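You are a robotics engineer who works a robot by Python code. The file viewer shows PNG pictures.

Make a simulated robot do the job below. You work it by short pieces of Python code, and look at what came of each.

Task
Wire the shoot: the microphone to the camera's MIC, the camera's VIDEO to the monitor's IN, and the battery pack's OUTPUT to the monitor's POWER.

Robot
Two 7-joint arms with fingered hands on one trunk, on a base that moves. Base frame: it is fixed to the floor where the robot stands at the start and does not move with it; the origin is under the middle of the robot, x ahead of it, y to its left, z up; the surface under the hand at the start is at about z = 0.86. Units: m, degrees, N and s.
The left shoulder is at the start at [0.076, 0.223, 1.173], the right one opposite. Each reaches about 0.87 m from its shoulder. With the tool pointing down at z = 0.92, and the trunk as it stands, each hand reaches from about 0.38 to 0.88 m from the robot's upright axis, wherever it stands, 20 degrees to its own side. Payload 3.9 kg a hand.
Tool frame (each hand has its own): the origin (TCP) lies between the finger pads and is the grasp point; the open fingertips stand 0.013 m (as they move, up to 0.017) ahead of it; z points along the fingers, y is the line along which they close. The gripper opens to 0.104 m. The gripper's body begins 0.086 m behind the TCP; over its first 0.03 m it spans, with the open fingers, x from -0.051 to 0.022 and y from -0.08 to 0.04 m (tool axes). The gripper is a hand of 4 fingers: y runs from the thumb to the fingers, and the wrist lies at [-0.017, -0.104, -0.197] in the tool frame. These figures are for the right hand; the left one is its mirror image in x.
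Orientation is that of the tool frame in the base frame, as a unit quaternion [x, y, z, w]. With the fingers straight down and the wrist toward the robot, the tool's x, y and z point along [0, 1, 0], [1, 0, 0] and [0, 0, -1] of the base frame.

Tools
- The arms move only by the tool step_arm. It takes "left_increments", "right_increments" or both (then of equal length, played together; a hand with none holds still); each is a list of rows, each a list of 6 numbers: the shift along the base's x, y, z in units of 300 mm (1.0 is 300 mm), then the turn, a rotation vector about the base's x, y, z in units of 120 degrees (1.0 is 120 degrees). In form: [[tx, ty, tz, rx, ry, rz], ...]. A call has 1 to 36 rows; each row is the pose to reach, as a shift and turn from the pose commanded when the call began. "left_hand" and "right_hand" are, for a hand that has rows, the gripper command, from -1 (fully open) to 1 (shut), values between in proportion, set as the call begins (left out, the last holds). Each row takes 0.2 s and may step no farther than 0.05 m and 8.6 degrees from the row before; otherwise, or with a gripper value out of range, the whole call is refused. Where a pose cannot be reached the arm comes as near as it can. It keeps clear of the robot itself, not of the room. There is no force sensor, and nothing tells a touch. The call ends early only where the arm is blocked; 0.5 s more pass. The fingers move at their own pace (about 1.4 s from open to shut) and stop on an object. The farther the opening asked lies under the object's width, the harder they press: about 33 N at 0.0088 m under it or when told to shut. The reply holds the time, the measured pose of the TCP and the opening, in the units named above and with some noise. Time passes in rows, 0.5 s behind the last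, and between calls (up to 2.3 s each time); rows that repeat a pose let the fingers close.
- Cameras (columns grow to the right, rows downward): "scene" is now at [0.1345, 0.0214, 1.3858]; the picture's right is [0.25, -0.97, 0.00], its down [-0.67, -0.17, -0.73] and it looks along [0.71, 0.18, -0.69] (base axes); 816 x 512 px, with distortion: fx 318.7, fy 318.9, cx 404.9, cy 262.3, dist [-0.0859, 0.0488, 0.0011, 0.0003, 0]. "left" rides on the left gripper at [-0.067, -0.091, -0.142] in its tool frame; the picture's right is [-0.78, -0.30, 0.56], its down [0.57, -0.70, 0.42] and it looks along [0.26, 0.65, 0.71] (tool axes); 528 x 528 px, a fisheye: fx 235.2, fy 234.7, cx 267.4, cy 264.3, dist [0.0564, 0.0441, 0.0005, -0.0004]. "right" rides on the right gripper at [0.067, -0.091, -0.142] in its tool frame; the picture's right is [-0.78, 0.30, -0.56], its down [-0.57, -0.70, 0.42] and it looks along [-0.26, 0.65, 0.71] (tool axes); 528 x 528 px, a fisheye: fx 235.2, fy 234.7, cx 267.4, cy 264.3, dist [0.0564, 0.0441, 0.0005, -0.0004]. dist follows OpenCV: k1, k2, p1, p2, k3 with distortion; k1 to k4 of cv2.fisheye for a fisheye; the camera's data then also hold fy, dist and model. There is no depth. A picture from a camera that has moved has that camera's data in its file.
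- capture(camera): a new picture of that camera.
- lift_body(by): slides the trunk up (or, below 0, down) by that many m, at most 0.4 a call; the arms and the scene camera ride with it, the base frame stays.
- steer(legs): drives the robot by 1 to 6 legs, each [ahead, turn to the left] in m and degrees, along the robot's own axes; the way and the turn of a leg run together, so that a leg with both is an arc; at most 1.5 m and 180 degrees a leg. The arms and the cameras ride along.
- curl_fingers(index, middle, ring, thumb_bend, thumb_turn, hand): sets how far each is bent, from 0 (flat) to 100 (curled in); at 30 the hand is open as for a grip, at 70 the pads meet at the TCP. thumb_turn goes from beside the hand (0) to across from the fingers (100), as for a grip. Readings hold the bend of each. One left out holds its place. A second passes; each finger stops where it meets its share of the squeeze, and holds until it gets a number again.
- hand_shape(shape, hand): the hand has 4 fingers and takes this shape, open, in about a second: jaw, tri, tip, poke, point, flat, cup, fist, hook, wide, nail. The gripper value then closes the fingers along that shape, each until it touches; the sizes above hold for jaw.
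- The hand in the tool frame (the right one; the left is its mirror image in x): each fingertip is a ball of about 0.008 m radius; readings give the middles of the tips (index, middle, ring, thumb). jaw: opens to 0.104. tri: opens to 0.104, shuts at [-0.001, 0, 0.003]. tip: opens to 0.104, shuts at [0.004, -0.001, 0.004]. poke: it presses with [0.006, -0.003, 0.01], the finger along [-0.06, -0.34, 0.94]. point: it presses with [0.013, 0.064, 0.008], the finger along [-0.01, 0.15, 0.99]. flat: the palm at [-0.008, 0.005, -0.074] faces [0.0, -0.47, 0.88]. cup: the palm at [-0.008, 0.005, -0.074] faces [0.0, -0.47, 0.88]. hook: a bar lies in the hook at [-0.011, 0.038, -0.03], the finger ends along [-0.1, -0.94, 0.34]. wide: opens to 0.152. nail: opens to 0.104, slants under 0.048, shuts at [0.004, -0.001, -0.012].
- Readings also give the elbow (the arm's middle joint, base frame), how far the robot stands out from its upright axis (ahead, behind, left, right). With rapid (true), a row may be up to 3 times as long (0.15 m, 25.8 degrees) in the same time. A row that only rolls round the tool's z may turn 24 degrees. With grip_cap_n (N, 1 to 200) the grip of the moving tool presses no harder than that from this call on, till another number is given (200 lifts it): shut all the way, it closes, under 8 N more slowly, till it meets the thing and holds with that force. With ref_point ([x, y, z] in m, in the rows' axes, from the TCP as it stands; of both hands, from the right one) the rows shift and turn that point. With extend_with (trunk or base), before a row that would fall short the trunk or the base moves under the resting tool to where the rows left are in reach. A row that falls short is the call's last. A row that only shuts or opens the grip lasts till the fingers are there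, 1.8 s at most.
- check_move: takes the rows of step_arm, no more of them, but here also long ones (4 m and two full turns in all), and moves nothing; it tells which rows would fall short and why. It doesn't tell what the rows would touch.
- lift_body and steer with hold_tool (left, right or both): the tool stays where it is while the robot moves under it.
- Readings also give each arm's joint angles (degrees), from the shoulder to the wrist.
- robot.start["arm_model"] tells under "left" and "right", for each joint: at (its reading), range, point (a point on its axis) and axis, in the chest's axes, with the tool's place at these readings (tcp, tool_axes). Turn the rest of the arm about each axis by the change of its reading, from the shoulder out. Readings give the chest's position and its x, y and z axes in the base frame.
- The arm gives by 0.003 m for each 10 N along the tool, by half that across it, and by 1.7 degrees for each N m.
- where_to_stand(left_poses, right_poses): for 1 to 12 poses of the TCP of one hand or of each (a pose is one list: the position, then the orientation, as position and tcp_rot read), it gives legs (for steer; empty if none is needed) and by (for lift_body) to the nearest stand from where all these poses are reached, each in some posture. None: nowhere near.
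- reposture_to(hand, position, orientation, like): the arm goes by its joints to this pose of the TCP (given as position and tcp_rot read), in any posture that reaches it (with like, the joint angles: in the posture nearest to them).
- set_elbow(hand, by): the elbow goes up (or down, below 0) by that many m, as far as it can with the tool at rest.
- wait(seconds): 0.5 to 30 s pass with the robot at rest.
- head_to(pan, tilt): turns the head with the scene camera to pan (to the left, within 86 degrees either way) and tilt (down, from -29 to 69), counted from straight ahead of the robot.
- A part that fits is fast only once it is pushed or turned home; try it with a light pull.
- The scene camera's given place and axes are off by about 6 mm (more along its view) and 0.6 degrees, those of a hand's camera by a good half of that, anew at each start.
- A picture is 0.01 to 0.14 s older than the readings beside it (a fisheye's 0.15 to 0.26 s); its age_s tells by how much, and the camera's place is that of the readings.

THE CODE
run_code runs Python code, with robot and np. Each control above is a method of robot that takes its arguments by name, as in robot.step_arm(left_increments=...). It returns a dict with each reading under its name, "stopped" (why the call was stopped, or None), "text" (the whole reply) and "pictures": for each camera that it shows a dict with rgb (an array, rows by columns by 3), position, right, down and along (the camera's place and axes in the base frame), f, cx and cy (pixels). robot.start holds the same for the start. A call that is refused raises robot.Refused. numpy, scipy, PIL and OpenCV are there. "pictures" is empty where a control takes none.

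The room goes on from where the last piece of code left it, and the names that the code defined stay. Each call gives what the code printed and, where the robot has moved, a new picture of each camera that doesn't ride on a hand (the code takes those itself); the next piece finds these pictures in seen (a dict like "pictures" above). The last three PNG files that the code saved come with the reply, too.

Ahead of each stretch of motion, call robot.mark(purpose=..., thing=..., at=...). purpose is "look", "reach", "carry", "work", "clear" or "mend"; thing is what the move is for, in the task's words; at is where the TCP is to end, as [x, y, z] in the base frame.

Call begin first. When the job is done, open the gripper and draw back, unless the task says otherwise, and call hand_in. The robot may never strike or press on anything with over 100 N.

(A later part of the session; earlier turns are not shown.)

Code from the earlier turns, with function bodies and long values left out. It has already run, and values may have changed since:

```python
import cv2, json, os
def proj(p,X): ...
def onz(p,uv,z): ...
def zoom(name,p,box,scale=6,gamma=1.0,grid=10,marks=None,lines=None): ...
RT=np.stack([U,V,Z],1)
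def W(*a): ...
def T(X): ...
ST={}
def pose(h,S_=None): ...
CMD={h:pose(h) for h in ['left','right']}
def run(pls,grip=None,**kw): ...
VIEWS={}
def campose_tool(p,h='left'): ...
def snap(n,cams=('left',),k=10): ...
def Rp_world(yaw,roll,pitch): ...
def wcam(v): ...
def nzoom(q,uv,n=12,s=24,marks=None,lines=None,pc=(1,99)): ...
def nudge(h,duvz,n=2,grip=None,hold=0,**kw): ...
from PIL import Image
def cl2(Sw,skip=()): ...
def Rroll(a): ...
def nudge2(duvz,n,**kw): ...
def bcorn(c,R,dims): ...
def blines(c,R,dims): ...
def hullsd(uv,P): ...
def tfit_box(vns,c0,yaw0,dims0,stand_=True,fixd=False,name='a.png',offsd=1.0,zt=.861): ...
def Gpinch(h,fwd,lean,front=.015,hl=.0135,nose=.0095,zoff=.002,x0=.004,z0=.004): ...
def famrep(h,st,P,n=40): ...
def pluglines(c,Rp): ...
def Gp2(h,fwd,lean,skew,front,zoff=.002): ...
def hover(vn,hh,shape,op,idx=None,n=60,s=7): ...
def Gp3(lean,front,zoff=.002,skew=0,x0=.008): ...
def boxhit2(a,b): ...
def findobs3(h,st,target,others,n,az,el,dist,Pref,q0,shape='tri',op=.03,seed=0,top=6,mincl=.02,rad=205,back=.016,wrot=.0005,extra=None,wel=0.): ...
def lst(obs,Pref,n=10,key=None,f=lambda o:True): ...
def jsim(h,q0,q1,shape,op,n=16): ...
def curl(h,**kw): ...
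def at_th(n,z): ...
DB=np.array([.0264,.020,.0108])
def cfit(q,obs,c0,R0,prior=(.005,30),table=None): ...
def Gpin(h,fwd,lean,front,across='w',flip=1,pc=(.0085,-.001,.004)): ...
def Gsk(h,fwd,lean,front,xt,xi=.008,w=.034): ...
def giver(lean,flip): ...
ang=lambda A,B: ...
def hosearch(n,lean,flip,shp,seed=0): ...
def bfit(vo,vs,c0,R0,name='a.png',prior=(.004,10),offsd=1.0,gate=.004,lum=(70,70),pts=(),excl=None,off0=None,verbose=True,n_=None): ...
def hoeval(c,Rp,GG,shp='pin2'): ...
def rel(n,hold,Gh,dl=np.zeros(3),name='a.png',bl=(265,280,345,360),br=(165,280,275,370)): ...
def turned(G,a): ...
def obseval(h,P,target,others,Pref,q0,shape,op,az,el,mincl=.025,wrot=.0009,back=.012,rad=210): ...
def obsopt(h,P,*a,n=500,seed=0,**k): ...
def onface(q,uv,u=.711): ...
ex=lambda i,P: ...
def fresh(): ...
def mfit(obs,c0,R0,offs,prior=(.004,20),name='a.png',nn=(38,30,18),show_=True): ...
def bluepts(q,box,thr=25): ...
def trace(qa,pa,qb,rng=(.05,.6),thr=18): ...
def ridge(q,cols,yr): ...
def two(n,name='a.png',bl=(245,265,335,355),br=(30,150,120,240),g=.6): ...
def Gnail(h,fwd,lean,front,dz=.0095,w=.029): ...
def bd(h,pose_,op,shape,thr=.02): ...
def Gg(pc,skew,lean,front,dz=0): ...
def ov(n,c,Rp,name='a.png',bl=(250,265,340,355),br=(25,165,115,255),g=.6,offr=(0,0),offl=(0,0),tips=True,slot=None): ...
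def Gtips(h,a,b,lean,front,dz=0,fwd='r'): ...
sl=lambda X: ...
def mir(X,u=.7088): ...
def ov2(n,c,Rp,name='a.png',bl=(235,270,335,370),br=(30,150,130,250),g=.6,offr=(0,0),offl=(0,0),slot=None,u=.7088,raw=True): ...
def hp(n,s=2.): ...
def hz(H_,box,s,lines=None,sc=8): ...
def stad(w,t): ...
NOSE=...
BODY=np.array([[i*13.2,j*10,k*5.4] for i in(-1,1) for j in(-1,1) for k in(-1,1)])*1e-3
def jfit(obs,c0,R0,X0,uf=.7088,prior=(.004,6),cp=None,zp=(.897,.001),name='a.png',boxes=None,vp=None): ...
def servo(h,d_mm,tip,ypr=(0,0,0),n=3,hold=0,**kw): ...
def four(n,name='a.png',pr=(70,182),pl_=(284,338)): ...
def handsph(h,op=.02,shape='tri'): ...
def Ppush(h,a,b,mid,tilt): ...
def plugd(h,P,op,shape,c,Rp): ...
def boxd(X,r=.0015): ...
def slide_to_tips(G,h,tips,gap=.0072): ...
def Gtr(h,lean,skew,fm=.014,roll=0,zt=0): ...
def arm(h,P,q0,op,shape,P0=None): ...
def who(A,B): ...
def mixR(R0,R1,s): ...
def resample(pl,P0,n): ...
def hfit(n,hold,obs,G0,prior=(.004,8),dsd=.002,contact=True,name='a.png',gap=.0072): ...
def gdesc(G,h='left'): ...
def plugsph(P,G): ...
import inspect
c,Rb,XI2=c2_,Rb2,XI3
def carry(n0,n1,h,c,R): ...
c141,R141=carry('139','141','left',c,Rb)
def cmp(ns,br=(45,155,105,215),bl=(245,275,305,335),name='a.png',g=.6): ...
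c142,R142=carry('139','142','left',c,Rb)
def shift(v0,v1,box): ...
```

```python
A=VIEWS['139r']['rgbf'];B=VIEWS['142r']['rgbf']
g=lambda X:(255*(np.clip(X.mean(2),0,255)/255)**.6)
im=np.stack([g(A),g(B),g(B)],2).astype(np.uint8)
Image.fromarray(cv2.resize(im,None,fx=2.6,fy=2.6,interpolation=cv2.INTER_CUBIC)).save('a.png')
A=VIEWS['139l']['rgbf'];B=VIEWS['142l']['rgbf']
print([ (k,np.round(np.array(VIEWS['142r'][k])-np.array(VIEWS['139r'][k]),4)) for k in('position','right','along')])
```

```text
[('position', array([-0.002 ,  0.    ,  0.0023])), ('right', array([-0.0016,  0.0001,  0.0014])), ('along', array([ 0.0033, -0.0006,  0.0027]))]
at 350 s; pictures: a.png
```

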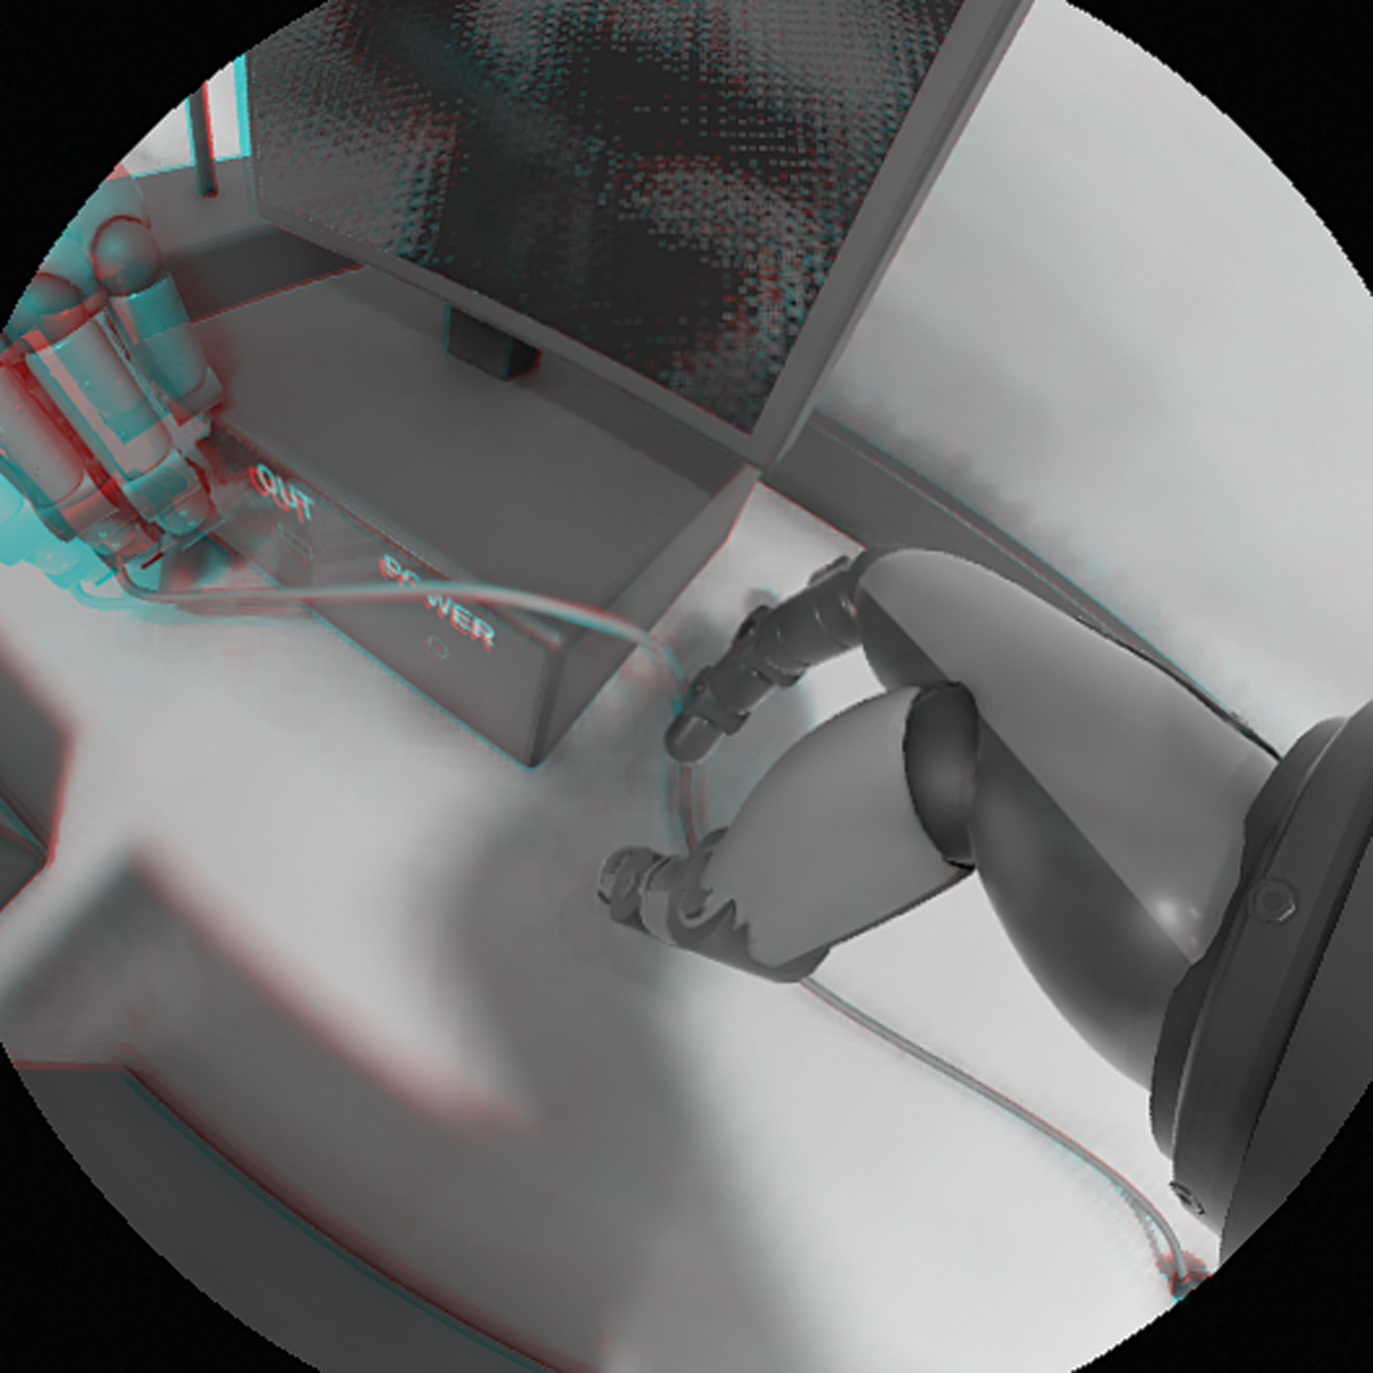

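```python
Xc=XI2+W(0,.0347,-.0343);Xp=c+Rb@np.array([-.0132,.01,-.0054])
q=wcam('139l')
J=lambda X:np.array([(proj(q,X+W(e*1e-3))[0]-proj(q,X)[0]) for e in np.eye(3)]).T
print(proj(q,Xc),J(Xc).round(2),proj(q,Xp),J(Xp).round(2))
ims=[]
for n in ['139','140','141','142']:
    ims.append(np.vstack([zoom(None,VIEWS[n+'l'],(255,285,295,325),10,.6,grid=5),nzoom(VIEWS[n+'l'],(298,365),20,10)]))
Image.fromarray(np.hstack(ims)).save('a.png')
```

```text
[[296.96661162 372.62466309]] [[-0.7   0.56 -0.78]
 [ 0.73  0.93  0.01]] [[288.64787032 314.91767858]] [[-0.75  0.6  -0.89]
 [ 0.94  0.86 -0.22]]
at 350 s; pictures: a.png
```

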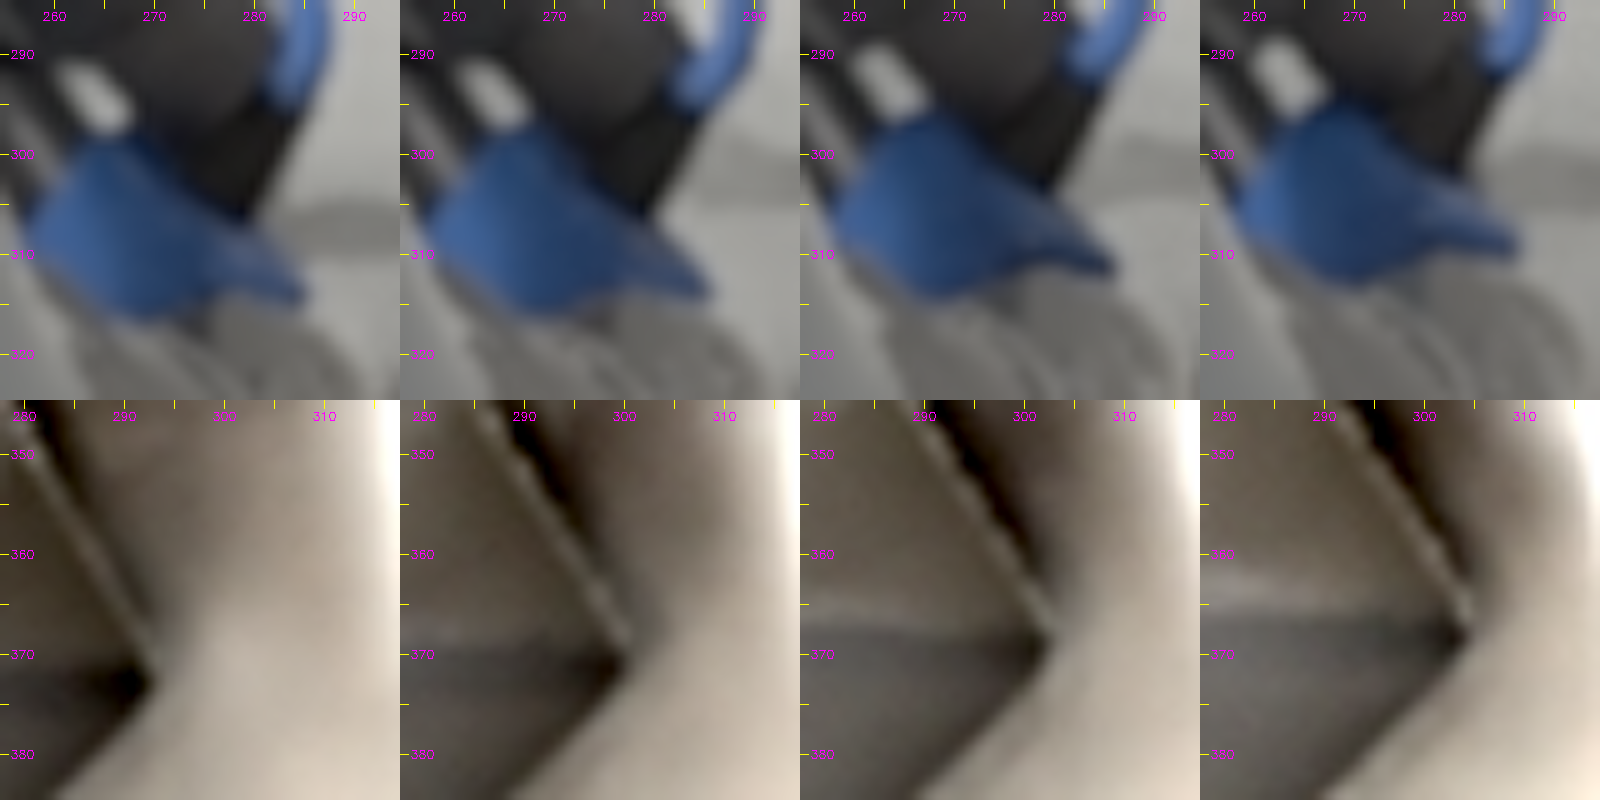

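```python
def depths(v,slotpx,X,ds,box,R=None,uf=None,k=16,pc=(2,85)):
    q=wcam(v);off=np.array(slotpx)-proj(q,X)[0];ims=[];R=RT if R is None else R;uf=T(X)[0]
    p=dict(q);x0,y0,x1,y1=box;lo,hi=np.percentile(q['rgbf'][y0:y1,x0:x1],pc);p['rgbf']=np.clip((q['rgbf']-lo)/(hi-lo)*255,0,255)
    for d in ds:
        Ls=[]
        if d is not None:
            cc=X+R[:,0]*(d*1e-3-.0224);L0=blines(cc,R,DB);Ls=[proj(q,l)+off for l in L0]+[proj(q,mir(l,uf))+off for l in L0]+[proj(q,sl(X))+off]
        ims.append(zoom(None,p,box,k,.7,grid=5,lines=Ls))
    return np.hstack(ims)
Image.fromarray(np.vstack([depths('141r',(73.95,181.0),XI2,[None,4.5,6],(62,165,95,198)),depths('142r',(75.1,180.2),XI2,[None,7.2,9.2],(62,165,95,198))])).save('a.png')
```

```text
at 350 s; pictures: a.png
```

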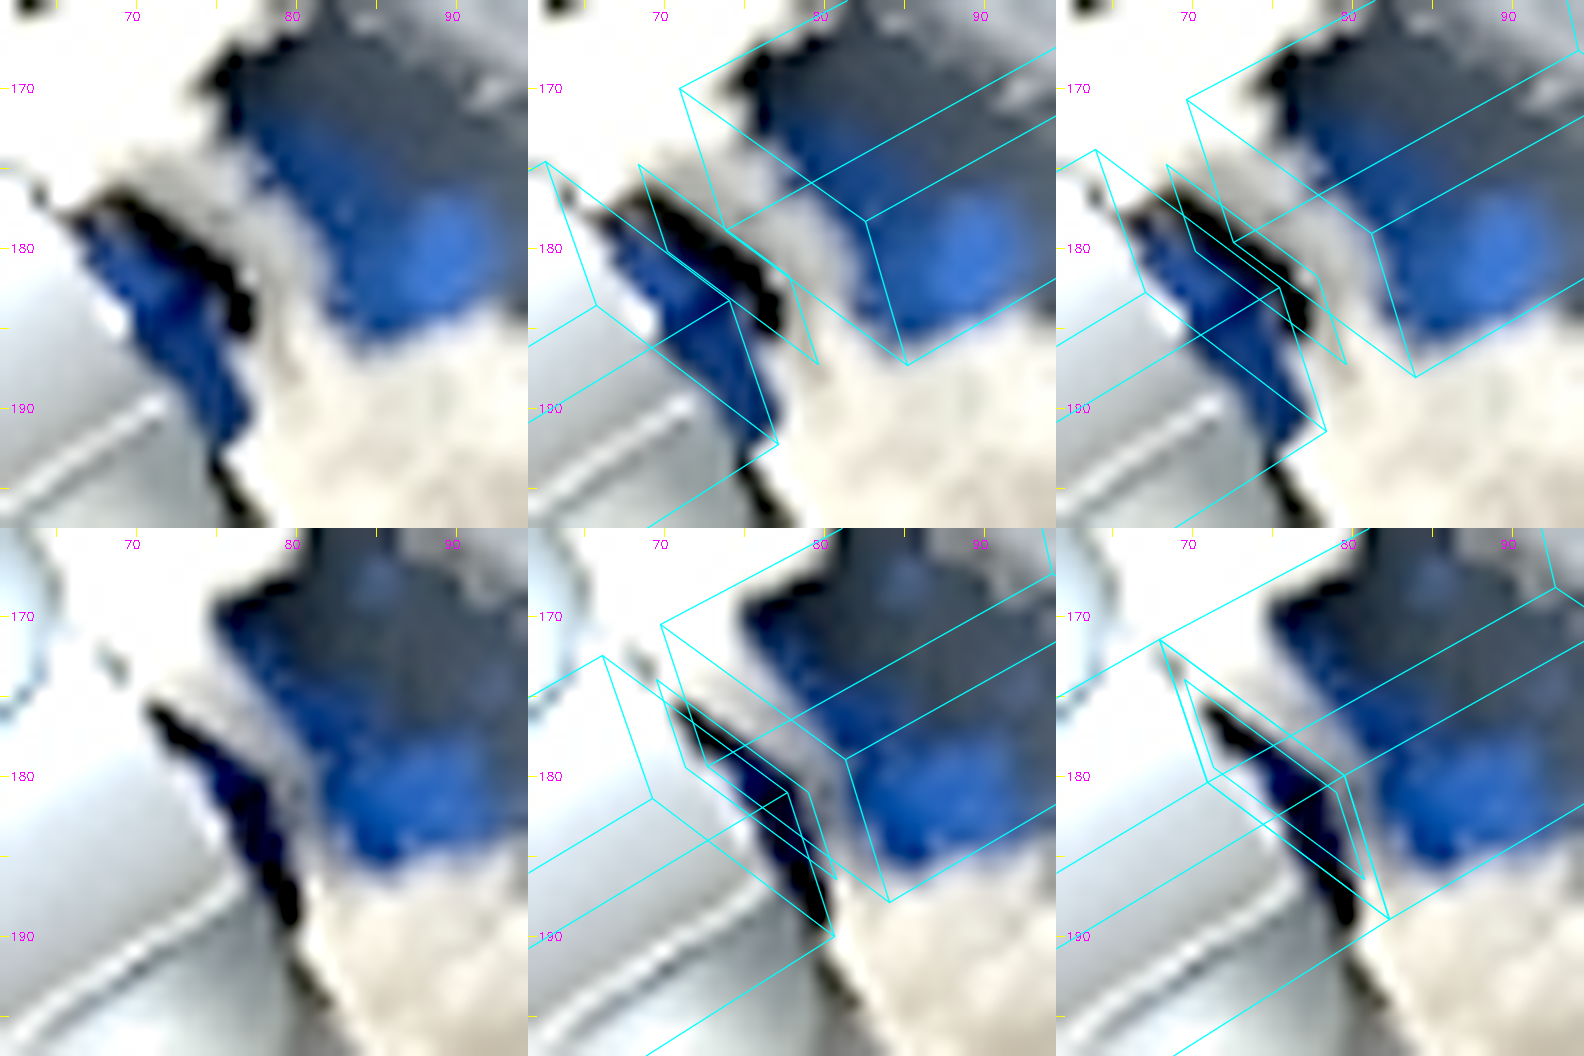

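```python
obs={'142l':[('p',(-23.2,0,0),(284.2,291.6),0.8),('h',BODY,[(262.3,298.3),(258.5,304.5),(283.3,304.8),(286.6,309.3)],0.4),('s',(0,34.7,-34.3),(305,367.7),0.9),('e',(0.7092,0.8626),[(291.3,345),(301,361)],0.7)],
'142r':[('h',BODY,[(71.5,175.4),(77.5,179.8),(79.3,184),(80.4,188.5),(60,208)],0.4),('mh',BODY,[(85,186.3),(91,184.2)],0.8),('s',(0,0,0),(75.1,180.2),0.35),('e',(0.7092,0.8626),[(81.5,204),(92,212)],0.7)]}
r_=jfit(obs,c142+W(-.004,0,0),R142,XI2,prior=(.003,5),boxes={'142l':(230,280,320,370),'142r':(30,155,100,225)})
Image.fromarray(np.hstack([zoom(None,VIEWS[n+'r'],(20,160,100,240),10,.5,grid=5) for n in('140','142')])).save('b.png')
```

```text
c [0.6925 0.4034 0.8969] yaw,roll,pitch [ 6.2 -0.3  4.7] +- [1.6 3.8 1.8] slot [0.7088 0.4057 0.8966] 
tip-slot mm [5.9 0.2 2.1] +- [0.5 1.2 1.2] cams [-3.  -1.3 -1.9 -0.7  1.1 -0.5] 
res [ 0.1 -0.2  0.4 -0.6  1.6  0.1  1.5 -1.2  0.5  1.1  3.3  1.   0.5 -1.4
  2.3 -0.4  0.1  0.6 -0.7 -0.7 -0.6]
at 350 s; pictures: a.png, b.png
```

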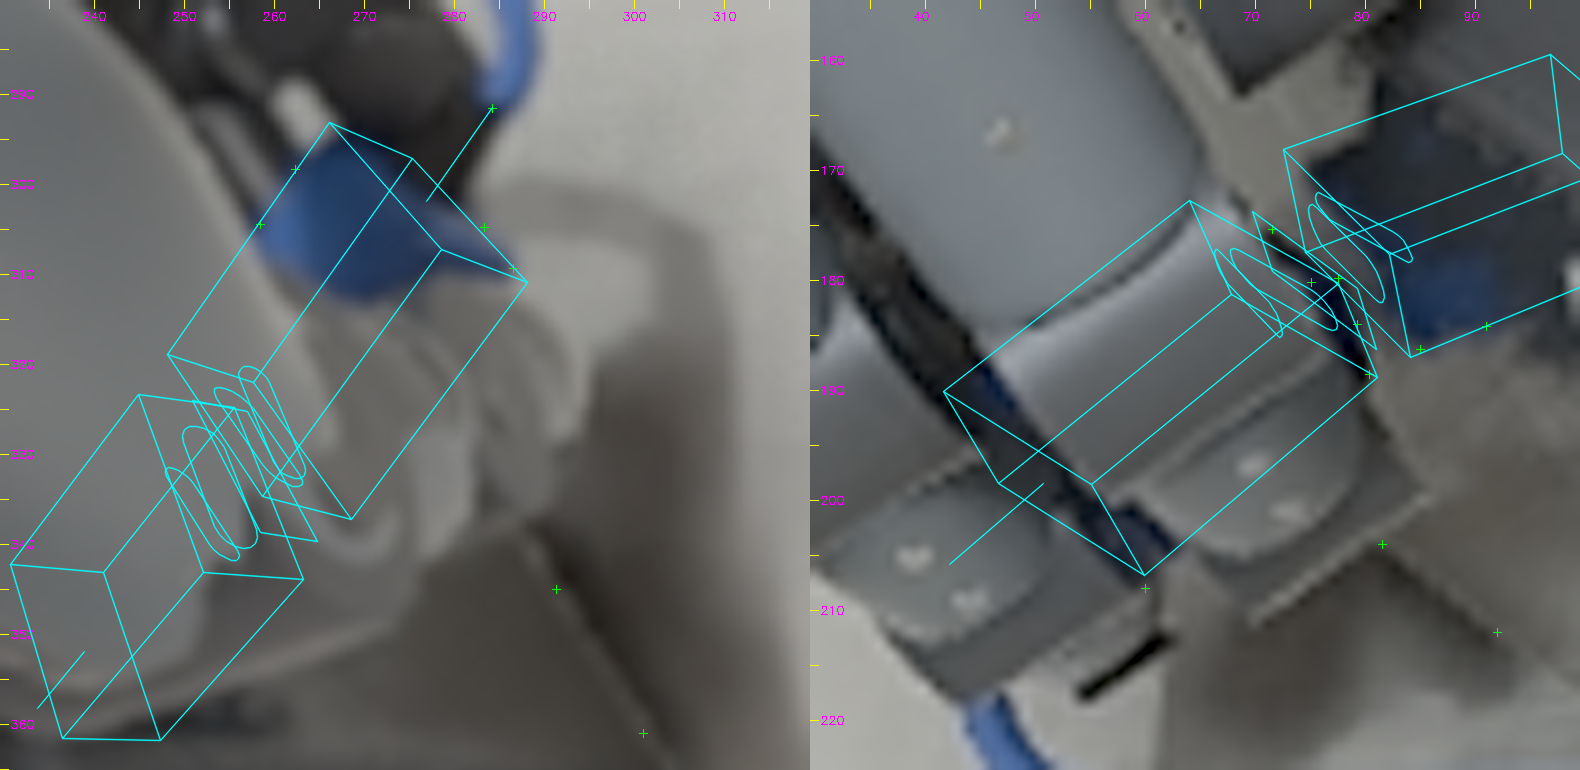

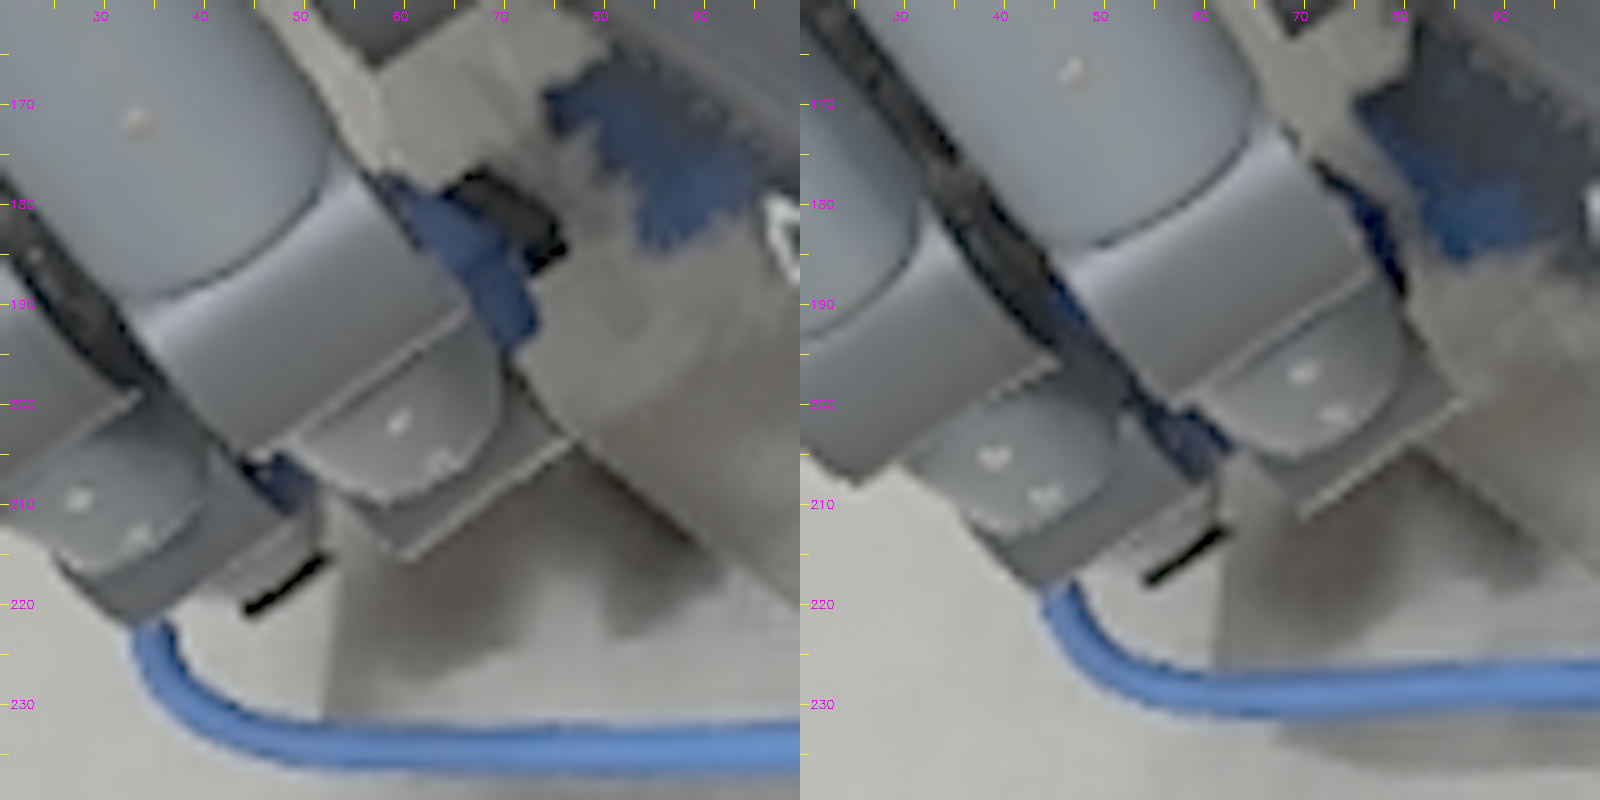

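```python
p,R=CMD['left'];tip=XI2+W(.004,0,0)
def wig(h,tip,steps):
    p,R=CMD[h];pl=[]
    for d,ypr in steps:
        dR=Rp_world(*ypr)@RT.T;pl.append((tip+dR@(p-tip)+W(np.array(d)*1e-3),dR@R))
    return pl
pl=wig('left',tip,[((0,1,.3),(-1,0,0)),((.3,2,.7),(-2,0,0)),((.8,2.5,1),(-3,0,0)),((1.5,2.5,1),(-3,0,0)),((2,2.3,1),(-3,0,0))])
run({'left':pl})
snap('143',('left','right'))
cmp(['141','142','143'])
print(np.round(ST['left_fingertips'],4).tolist())
for n in ['142','143']:
    print(n,'OUT',shift('139r',n+'r',(92,176,122,202)),'POWER',shift('139r',n+'r',(160,236,196,256)),'screen L',shift('139r',n+'r',(88,25,105,58)),'mic',shift('139r',n+'r',(68,35,87,80)))
```

```text
left t 350.8 uvz [0.6878 0.4071 0.9023] err mm [-7.9 -1.6  0.9] rot err [-0.11  0.31 -0.08] open 0.0138 q [56.6, 42.0, -64.8, 71.9, 110.6, -55.5, -86.9] elbow [0.39 0.67 1.21] chest z 1.3037
["left joints allow a turn about the tool's z of: [110.0, -30.0]"]
[[-0.0079, 0.0157, 0.0038], [0.0112, 0.0148, 0.0048], [0.0302, -0.0042, -0.0641], [-0.0045, -0.012, 0.0008]]
142 OUT [ 3.2  -0.57  0.88] POWER [ 1.1  -1.5   0.99] screen L [4.83 7.21 0.99] mic [1.57 0.11 0.98]
143 OUT [ 2.85 -1.66  0.89] POWER [-0.06 -2.32  0.95] screen L [5.75 6.73 1.  ] mic [1.17 0.2  0.98]
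at 351 s; pictures: scene, a.png
```

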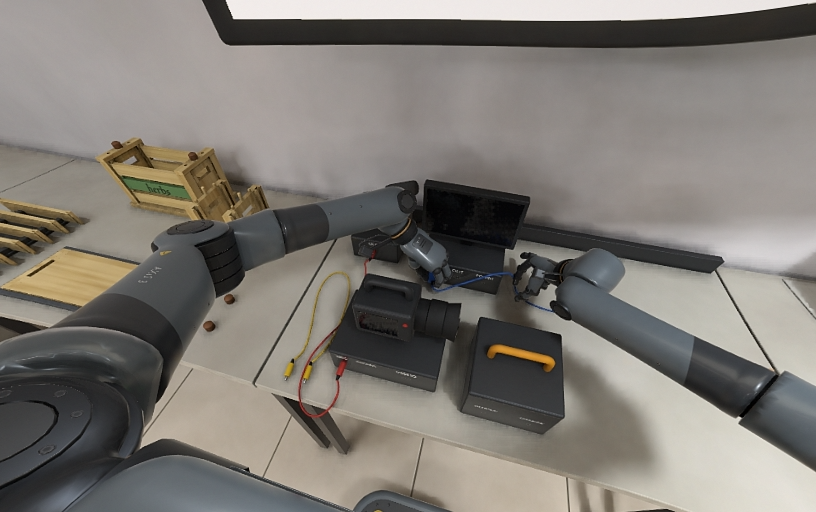

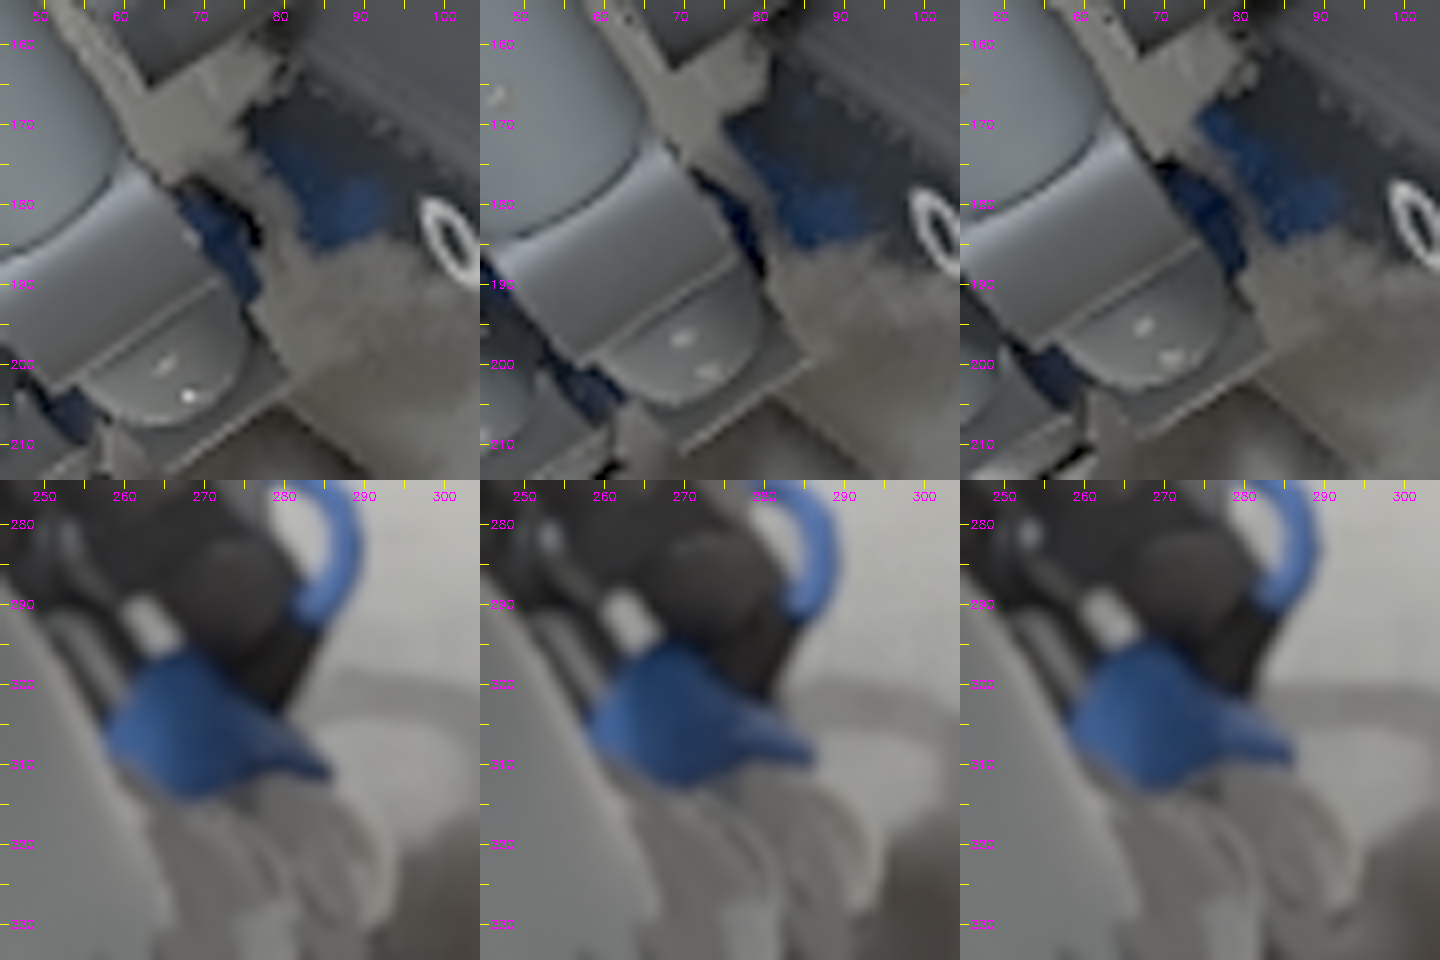

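```python
snap('143',('right',),k=20)
Image.fromarray(np.vstack([depths('143r',(74.9,179.1),XI2,[None,7.2,8.2],(62,163,95,196)),depths('143r',(74.9,179.1),XI2,[None,9.2,10],(62,163,95,196),pc=(0,70))])).save('a.png')
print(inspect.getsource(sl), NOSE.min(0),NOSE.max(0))
```

```text
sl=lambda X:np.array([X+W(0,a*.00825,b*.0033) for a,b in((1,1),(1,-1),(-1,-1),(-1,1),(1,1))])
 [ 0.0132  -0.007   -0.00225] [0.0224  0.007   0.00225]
at 351 s; pictures: a.png
```

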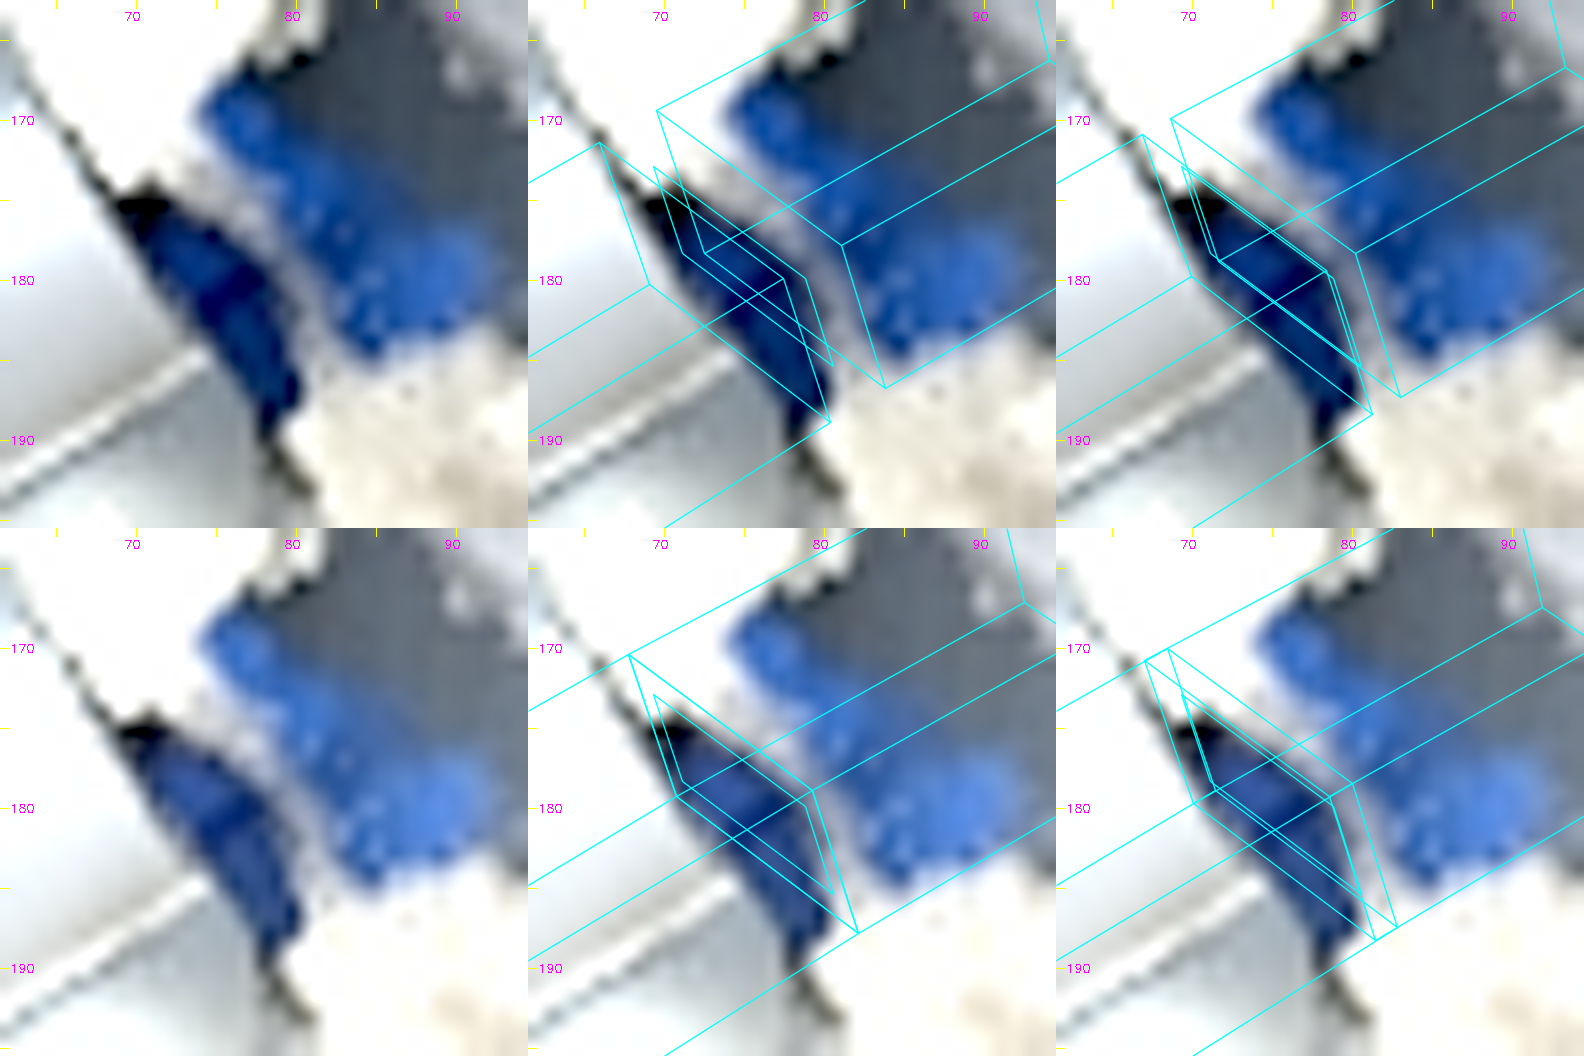

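```python
nudge('left',(-13,-1,0),n=5)
snap('144',('left','right'))
cmp(['142','143','144'])
print(np.round(ST['left_fingertips'],4).tolist())
for n in ['143','144']:
    print(n,'OUT',shift('139r',n+'r',(92,176,122,202)),'POWER',shift('139r',n+'r',(160,236,196,256)),'screen L',shift('139r',n+'r',(88,25,105,58)),'mic',shift('139r',n+'r',(68,35,87,80)))
```

```text
left t 352.2 uvz [0.6854 0.4081 0.901 ] err mm [ 2.8  0.5 -0.4] rot err [-0.03 -0.02  0.17] open 0.0134 q [56.9, 44.0, -66.2, 74.8, 111.2, -53.6, -86.0] elbow [0.39 0.68 1.21] chest z 1.3033
["left joints allow a turn about the tool's z of: [120.0, -30.0]"]
[[-0.0093, 0.0155, 0.0028], [0.0112, 0.0148, 0.0048], [0.0302, -0.0042, -0.0641], [-0.0025, -0.0125, 0.0022]]
143 OUT [ 2.86 -1.64  0.89] POWER [-0.07 -2.32  0.95] screen L [5.77 6.77 1.  ] mic [1.17 0.19 0.98]
144 OUT [ 0.15 -1.79  0.93] POWER [-2.02 -1.55  0.99] screen L [3.01 2.13 1.  ] mic [-0.55  0.03  1.  ]
at 352 s; pictures: scene, a.png
```

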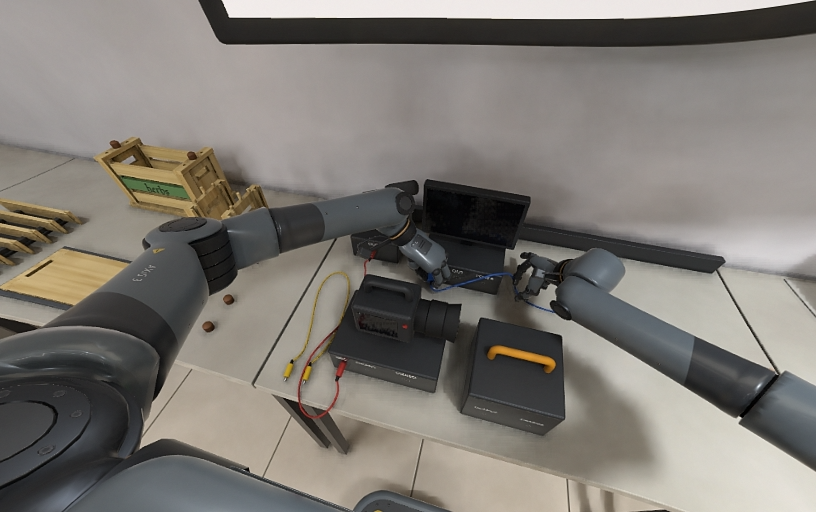

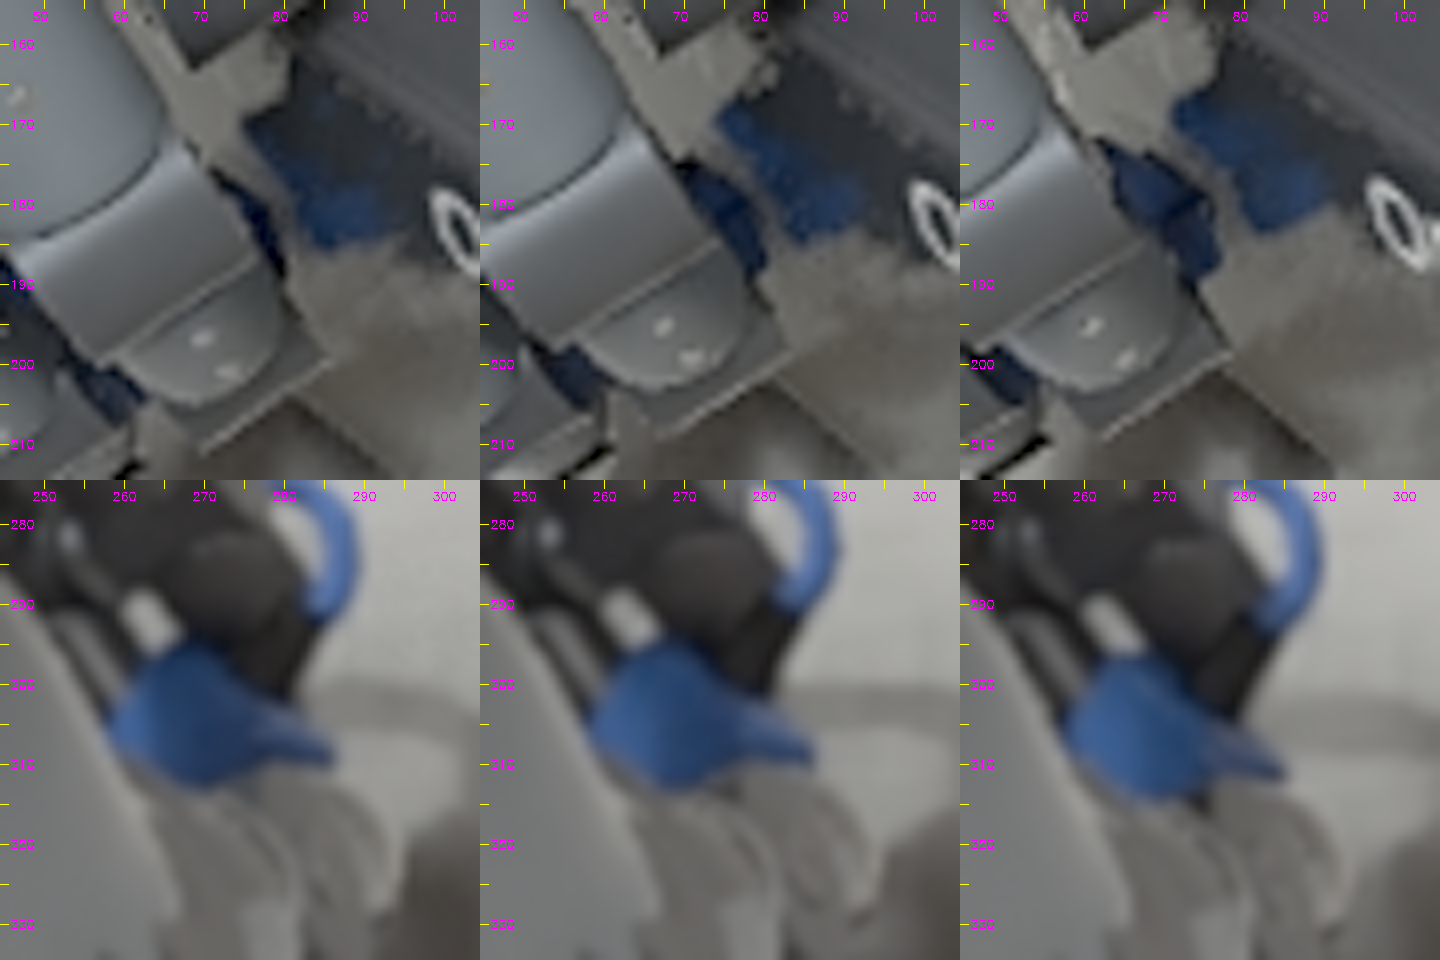

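```python
snap('144',('right',),k=20)
Image.fromarray(np.vstack([depths('144r',(72.2,179.0),XI2,[None,6.2,7.2],(58,162,91,195)),depths('144r',(72.2,179.0),XI2,[None,8.2,9.2],(58,162,91,195),pc=(0,45))])).save('a.png')
```

```text
at 352 s; pictures: a.png
```

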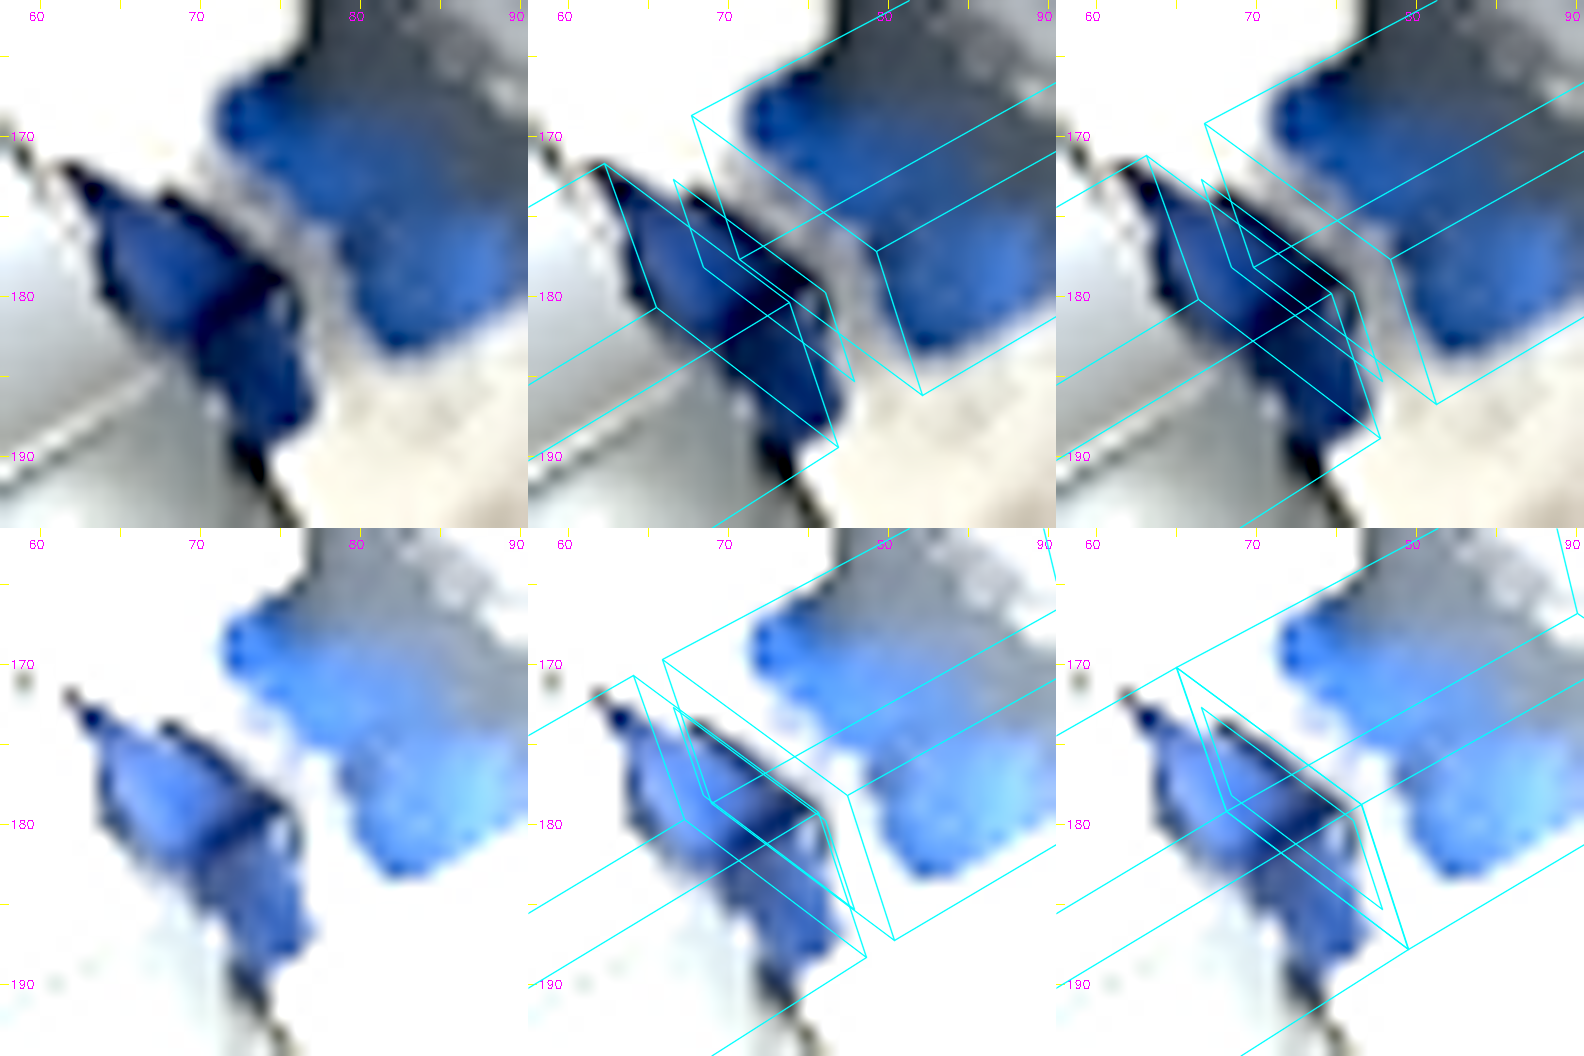

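```python
Image.fromarray(np.hstack([zoom(None,VIEWS['144r'],(20,150,110,240),9,.5,grid=5),zoom(None,VIEWS['144l'],(225,285,315,375),9,.5,grid=5)])).save('a.png')
def edgepts(q,p0,p1,n=20,w=3.5,sign=None):
    g=q['rgbf'].mean(2).astype(np.float32);p0,p1=np.array(p0,float),np.array(p1,float);d=(p1-p0)/np.linalg.norm(p1-p0);nn=np.array([-d[1],d[0]]);out=[]
    s=np.arange(-w,w+.01,.1)
    for t_ in np.linspace(0,1,n):
        pr=0
        for a_ in(-1,0,1):
            P=p0+(p1-p0)*t_+d*a_+s[:,None]*nn;pr=pr+cv2.remap(g,P[:,0].astype(np.float32)[None],P[:,1].astype(np.float32)[None],cv2.INTER_CUBIC)[0]
        gr=np.gradient(cv2.GaussianBlur(pr[None],(0,0),4)[0]);gr=np.abs(gr) if sign is None else gr*sign
        out.append(p0+(p1-p0)*t_+s[np.argmax(gr)]*nn)
    return np.array(out)
for v in ['139r','144r']:
    q=wcam(v)
    E=np.vstack([edgepts(q,(118,233),(150,258),8,5,1),edgepts(q,(150,258),(198,290),12,5,1)])
    P=np.array([T(onz(q,e,.8615).reshape(3)) for e in E]);k=np.polyfit(P[:,1],P[:,0],1);print(v,'yaw',-np.degrees(k[0]),'u at .405/.28',np.polyval(k,[.405,.28]),np.std(P[:,0]-np.polyval(k,P[:,1])),P[[0,-1],1])
Image.fromarray(zoom(None,VIEWS['144r'],(60,180,230,310),7,.5,grid=10,marks=E)).save('b.png')
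```

```text
139r yaw -0.292662081296577 u at .405/.28 [0.70763687 0.70699838] 6.385705248266078e-05 [0.34769796 0.24886062]
144r yaw -1.3654770210694507 u at .405/.28 [0.71115744 0.70817843] 8.091789904466494e-05 [0.34761107 0.24846029]
at 352 s; pictures: a.png, b.png
```

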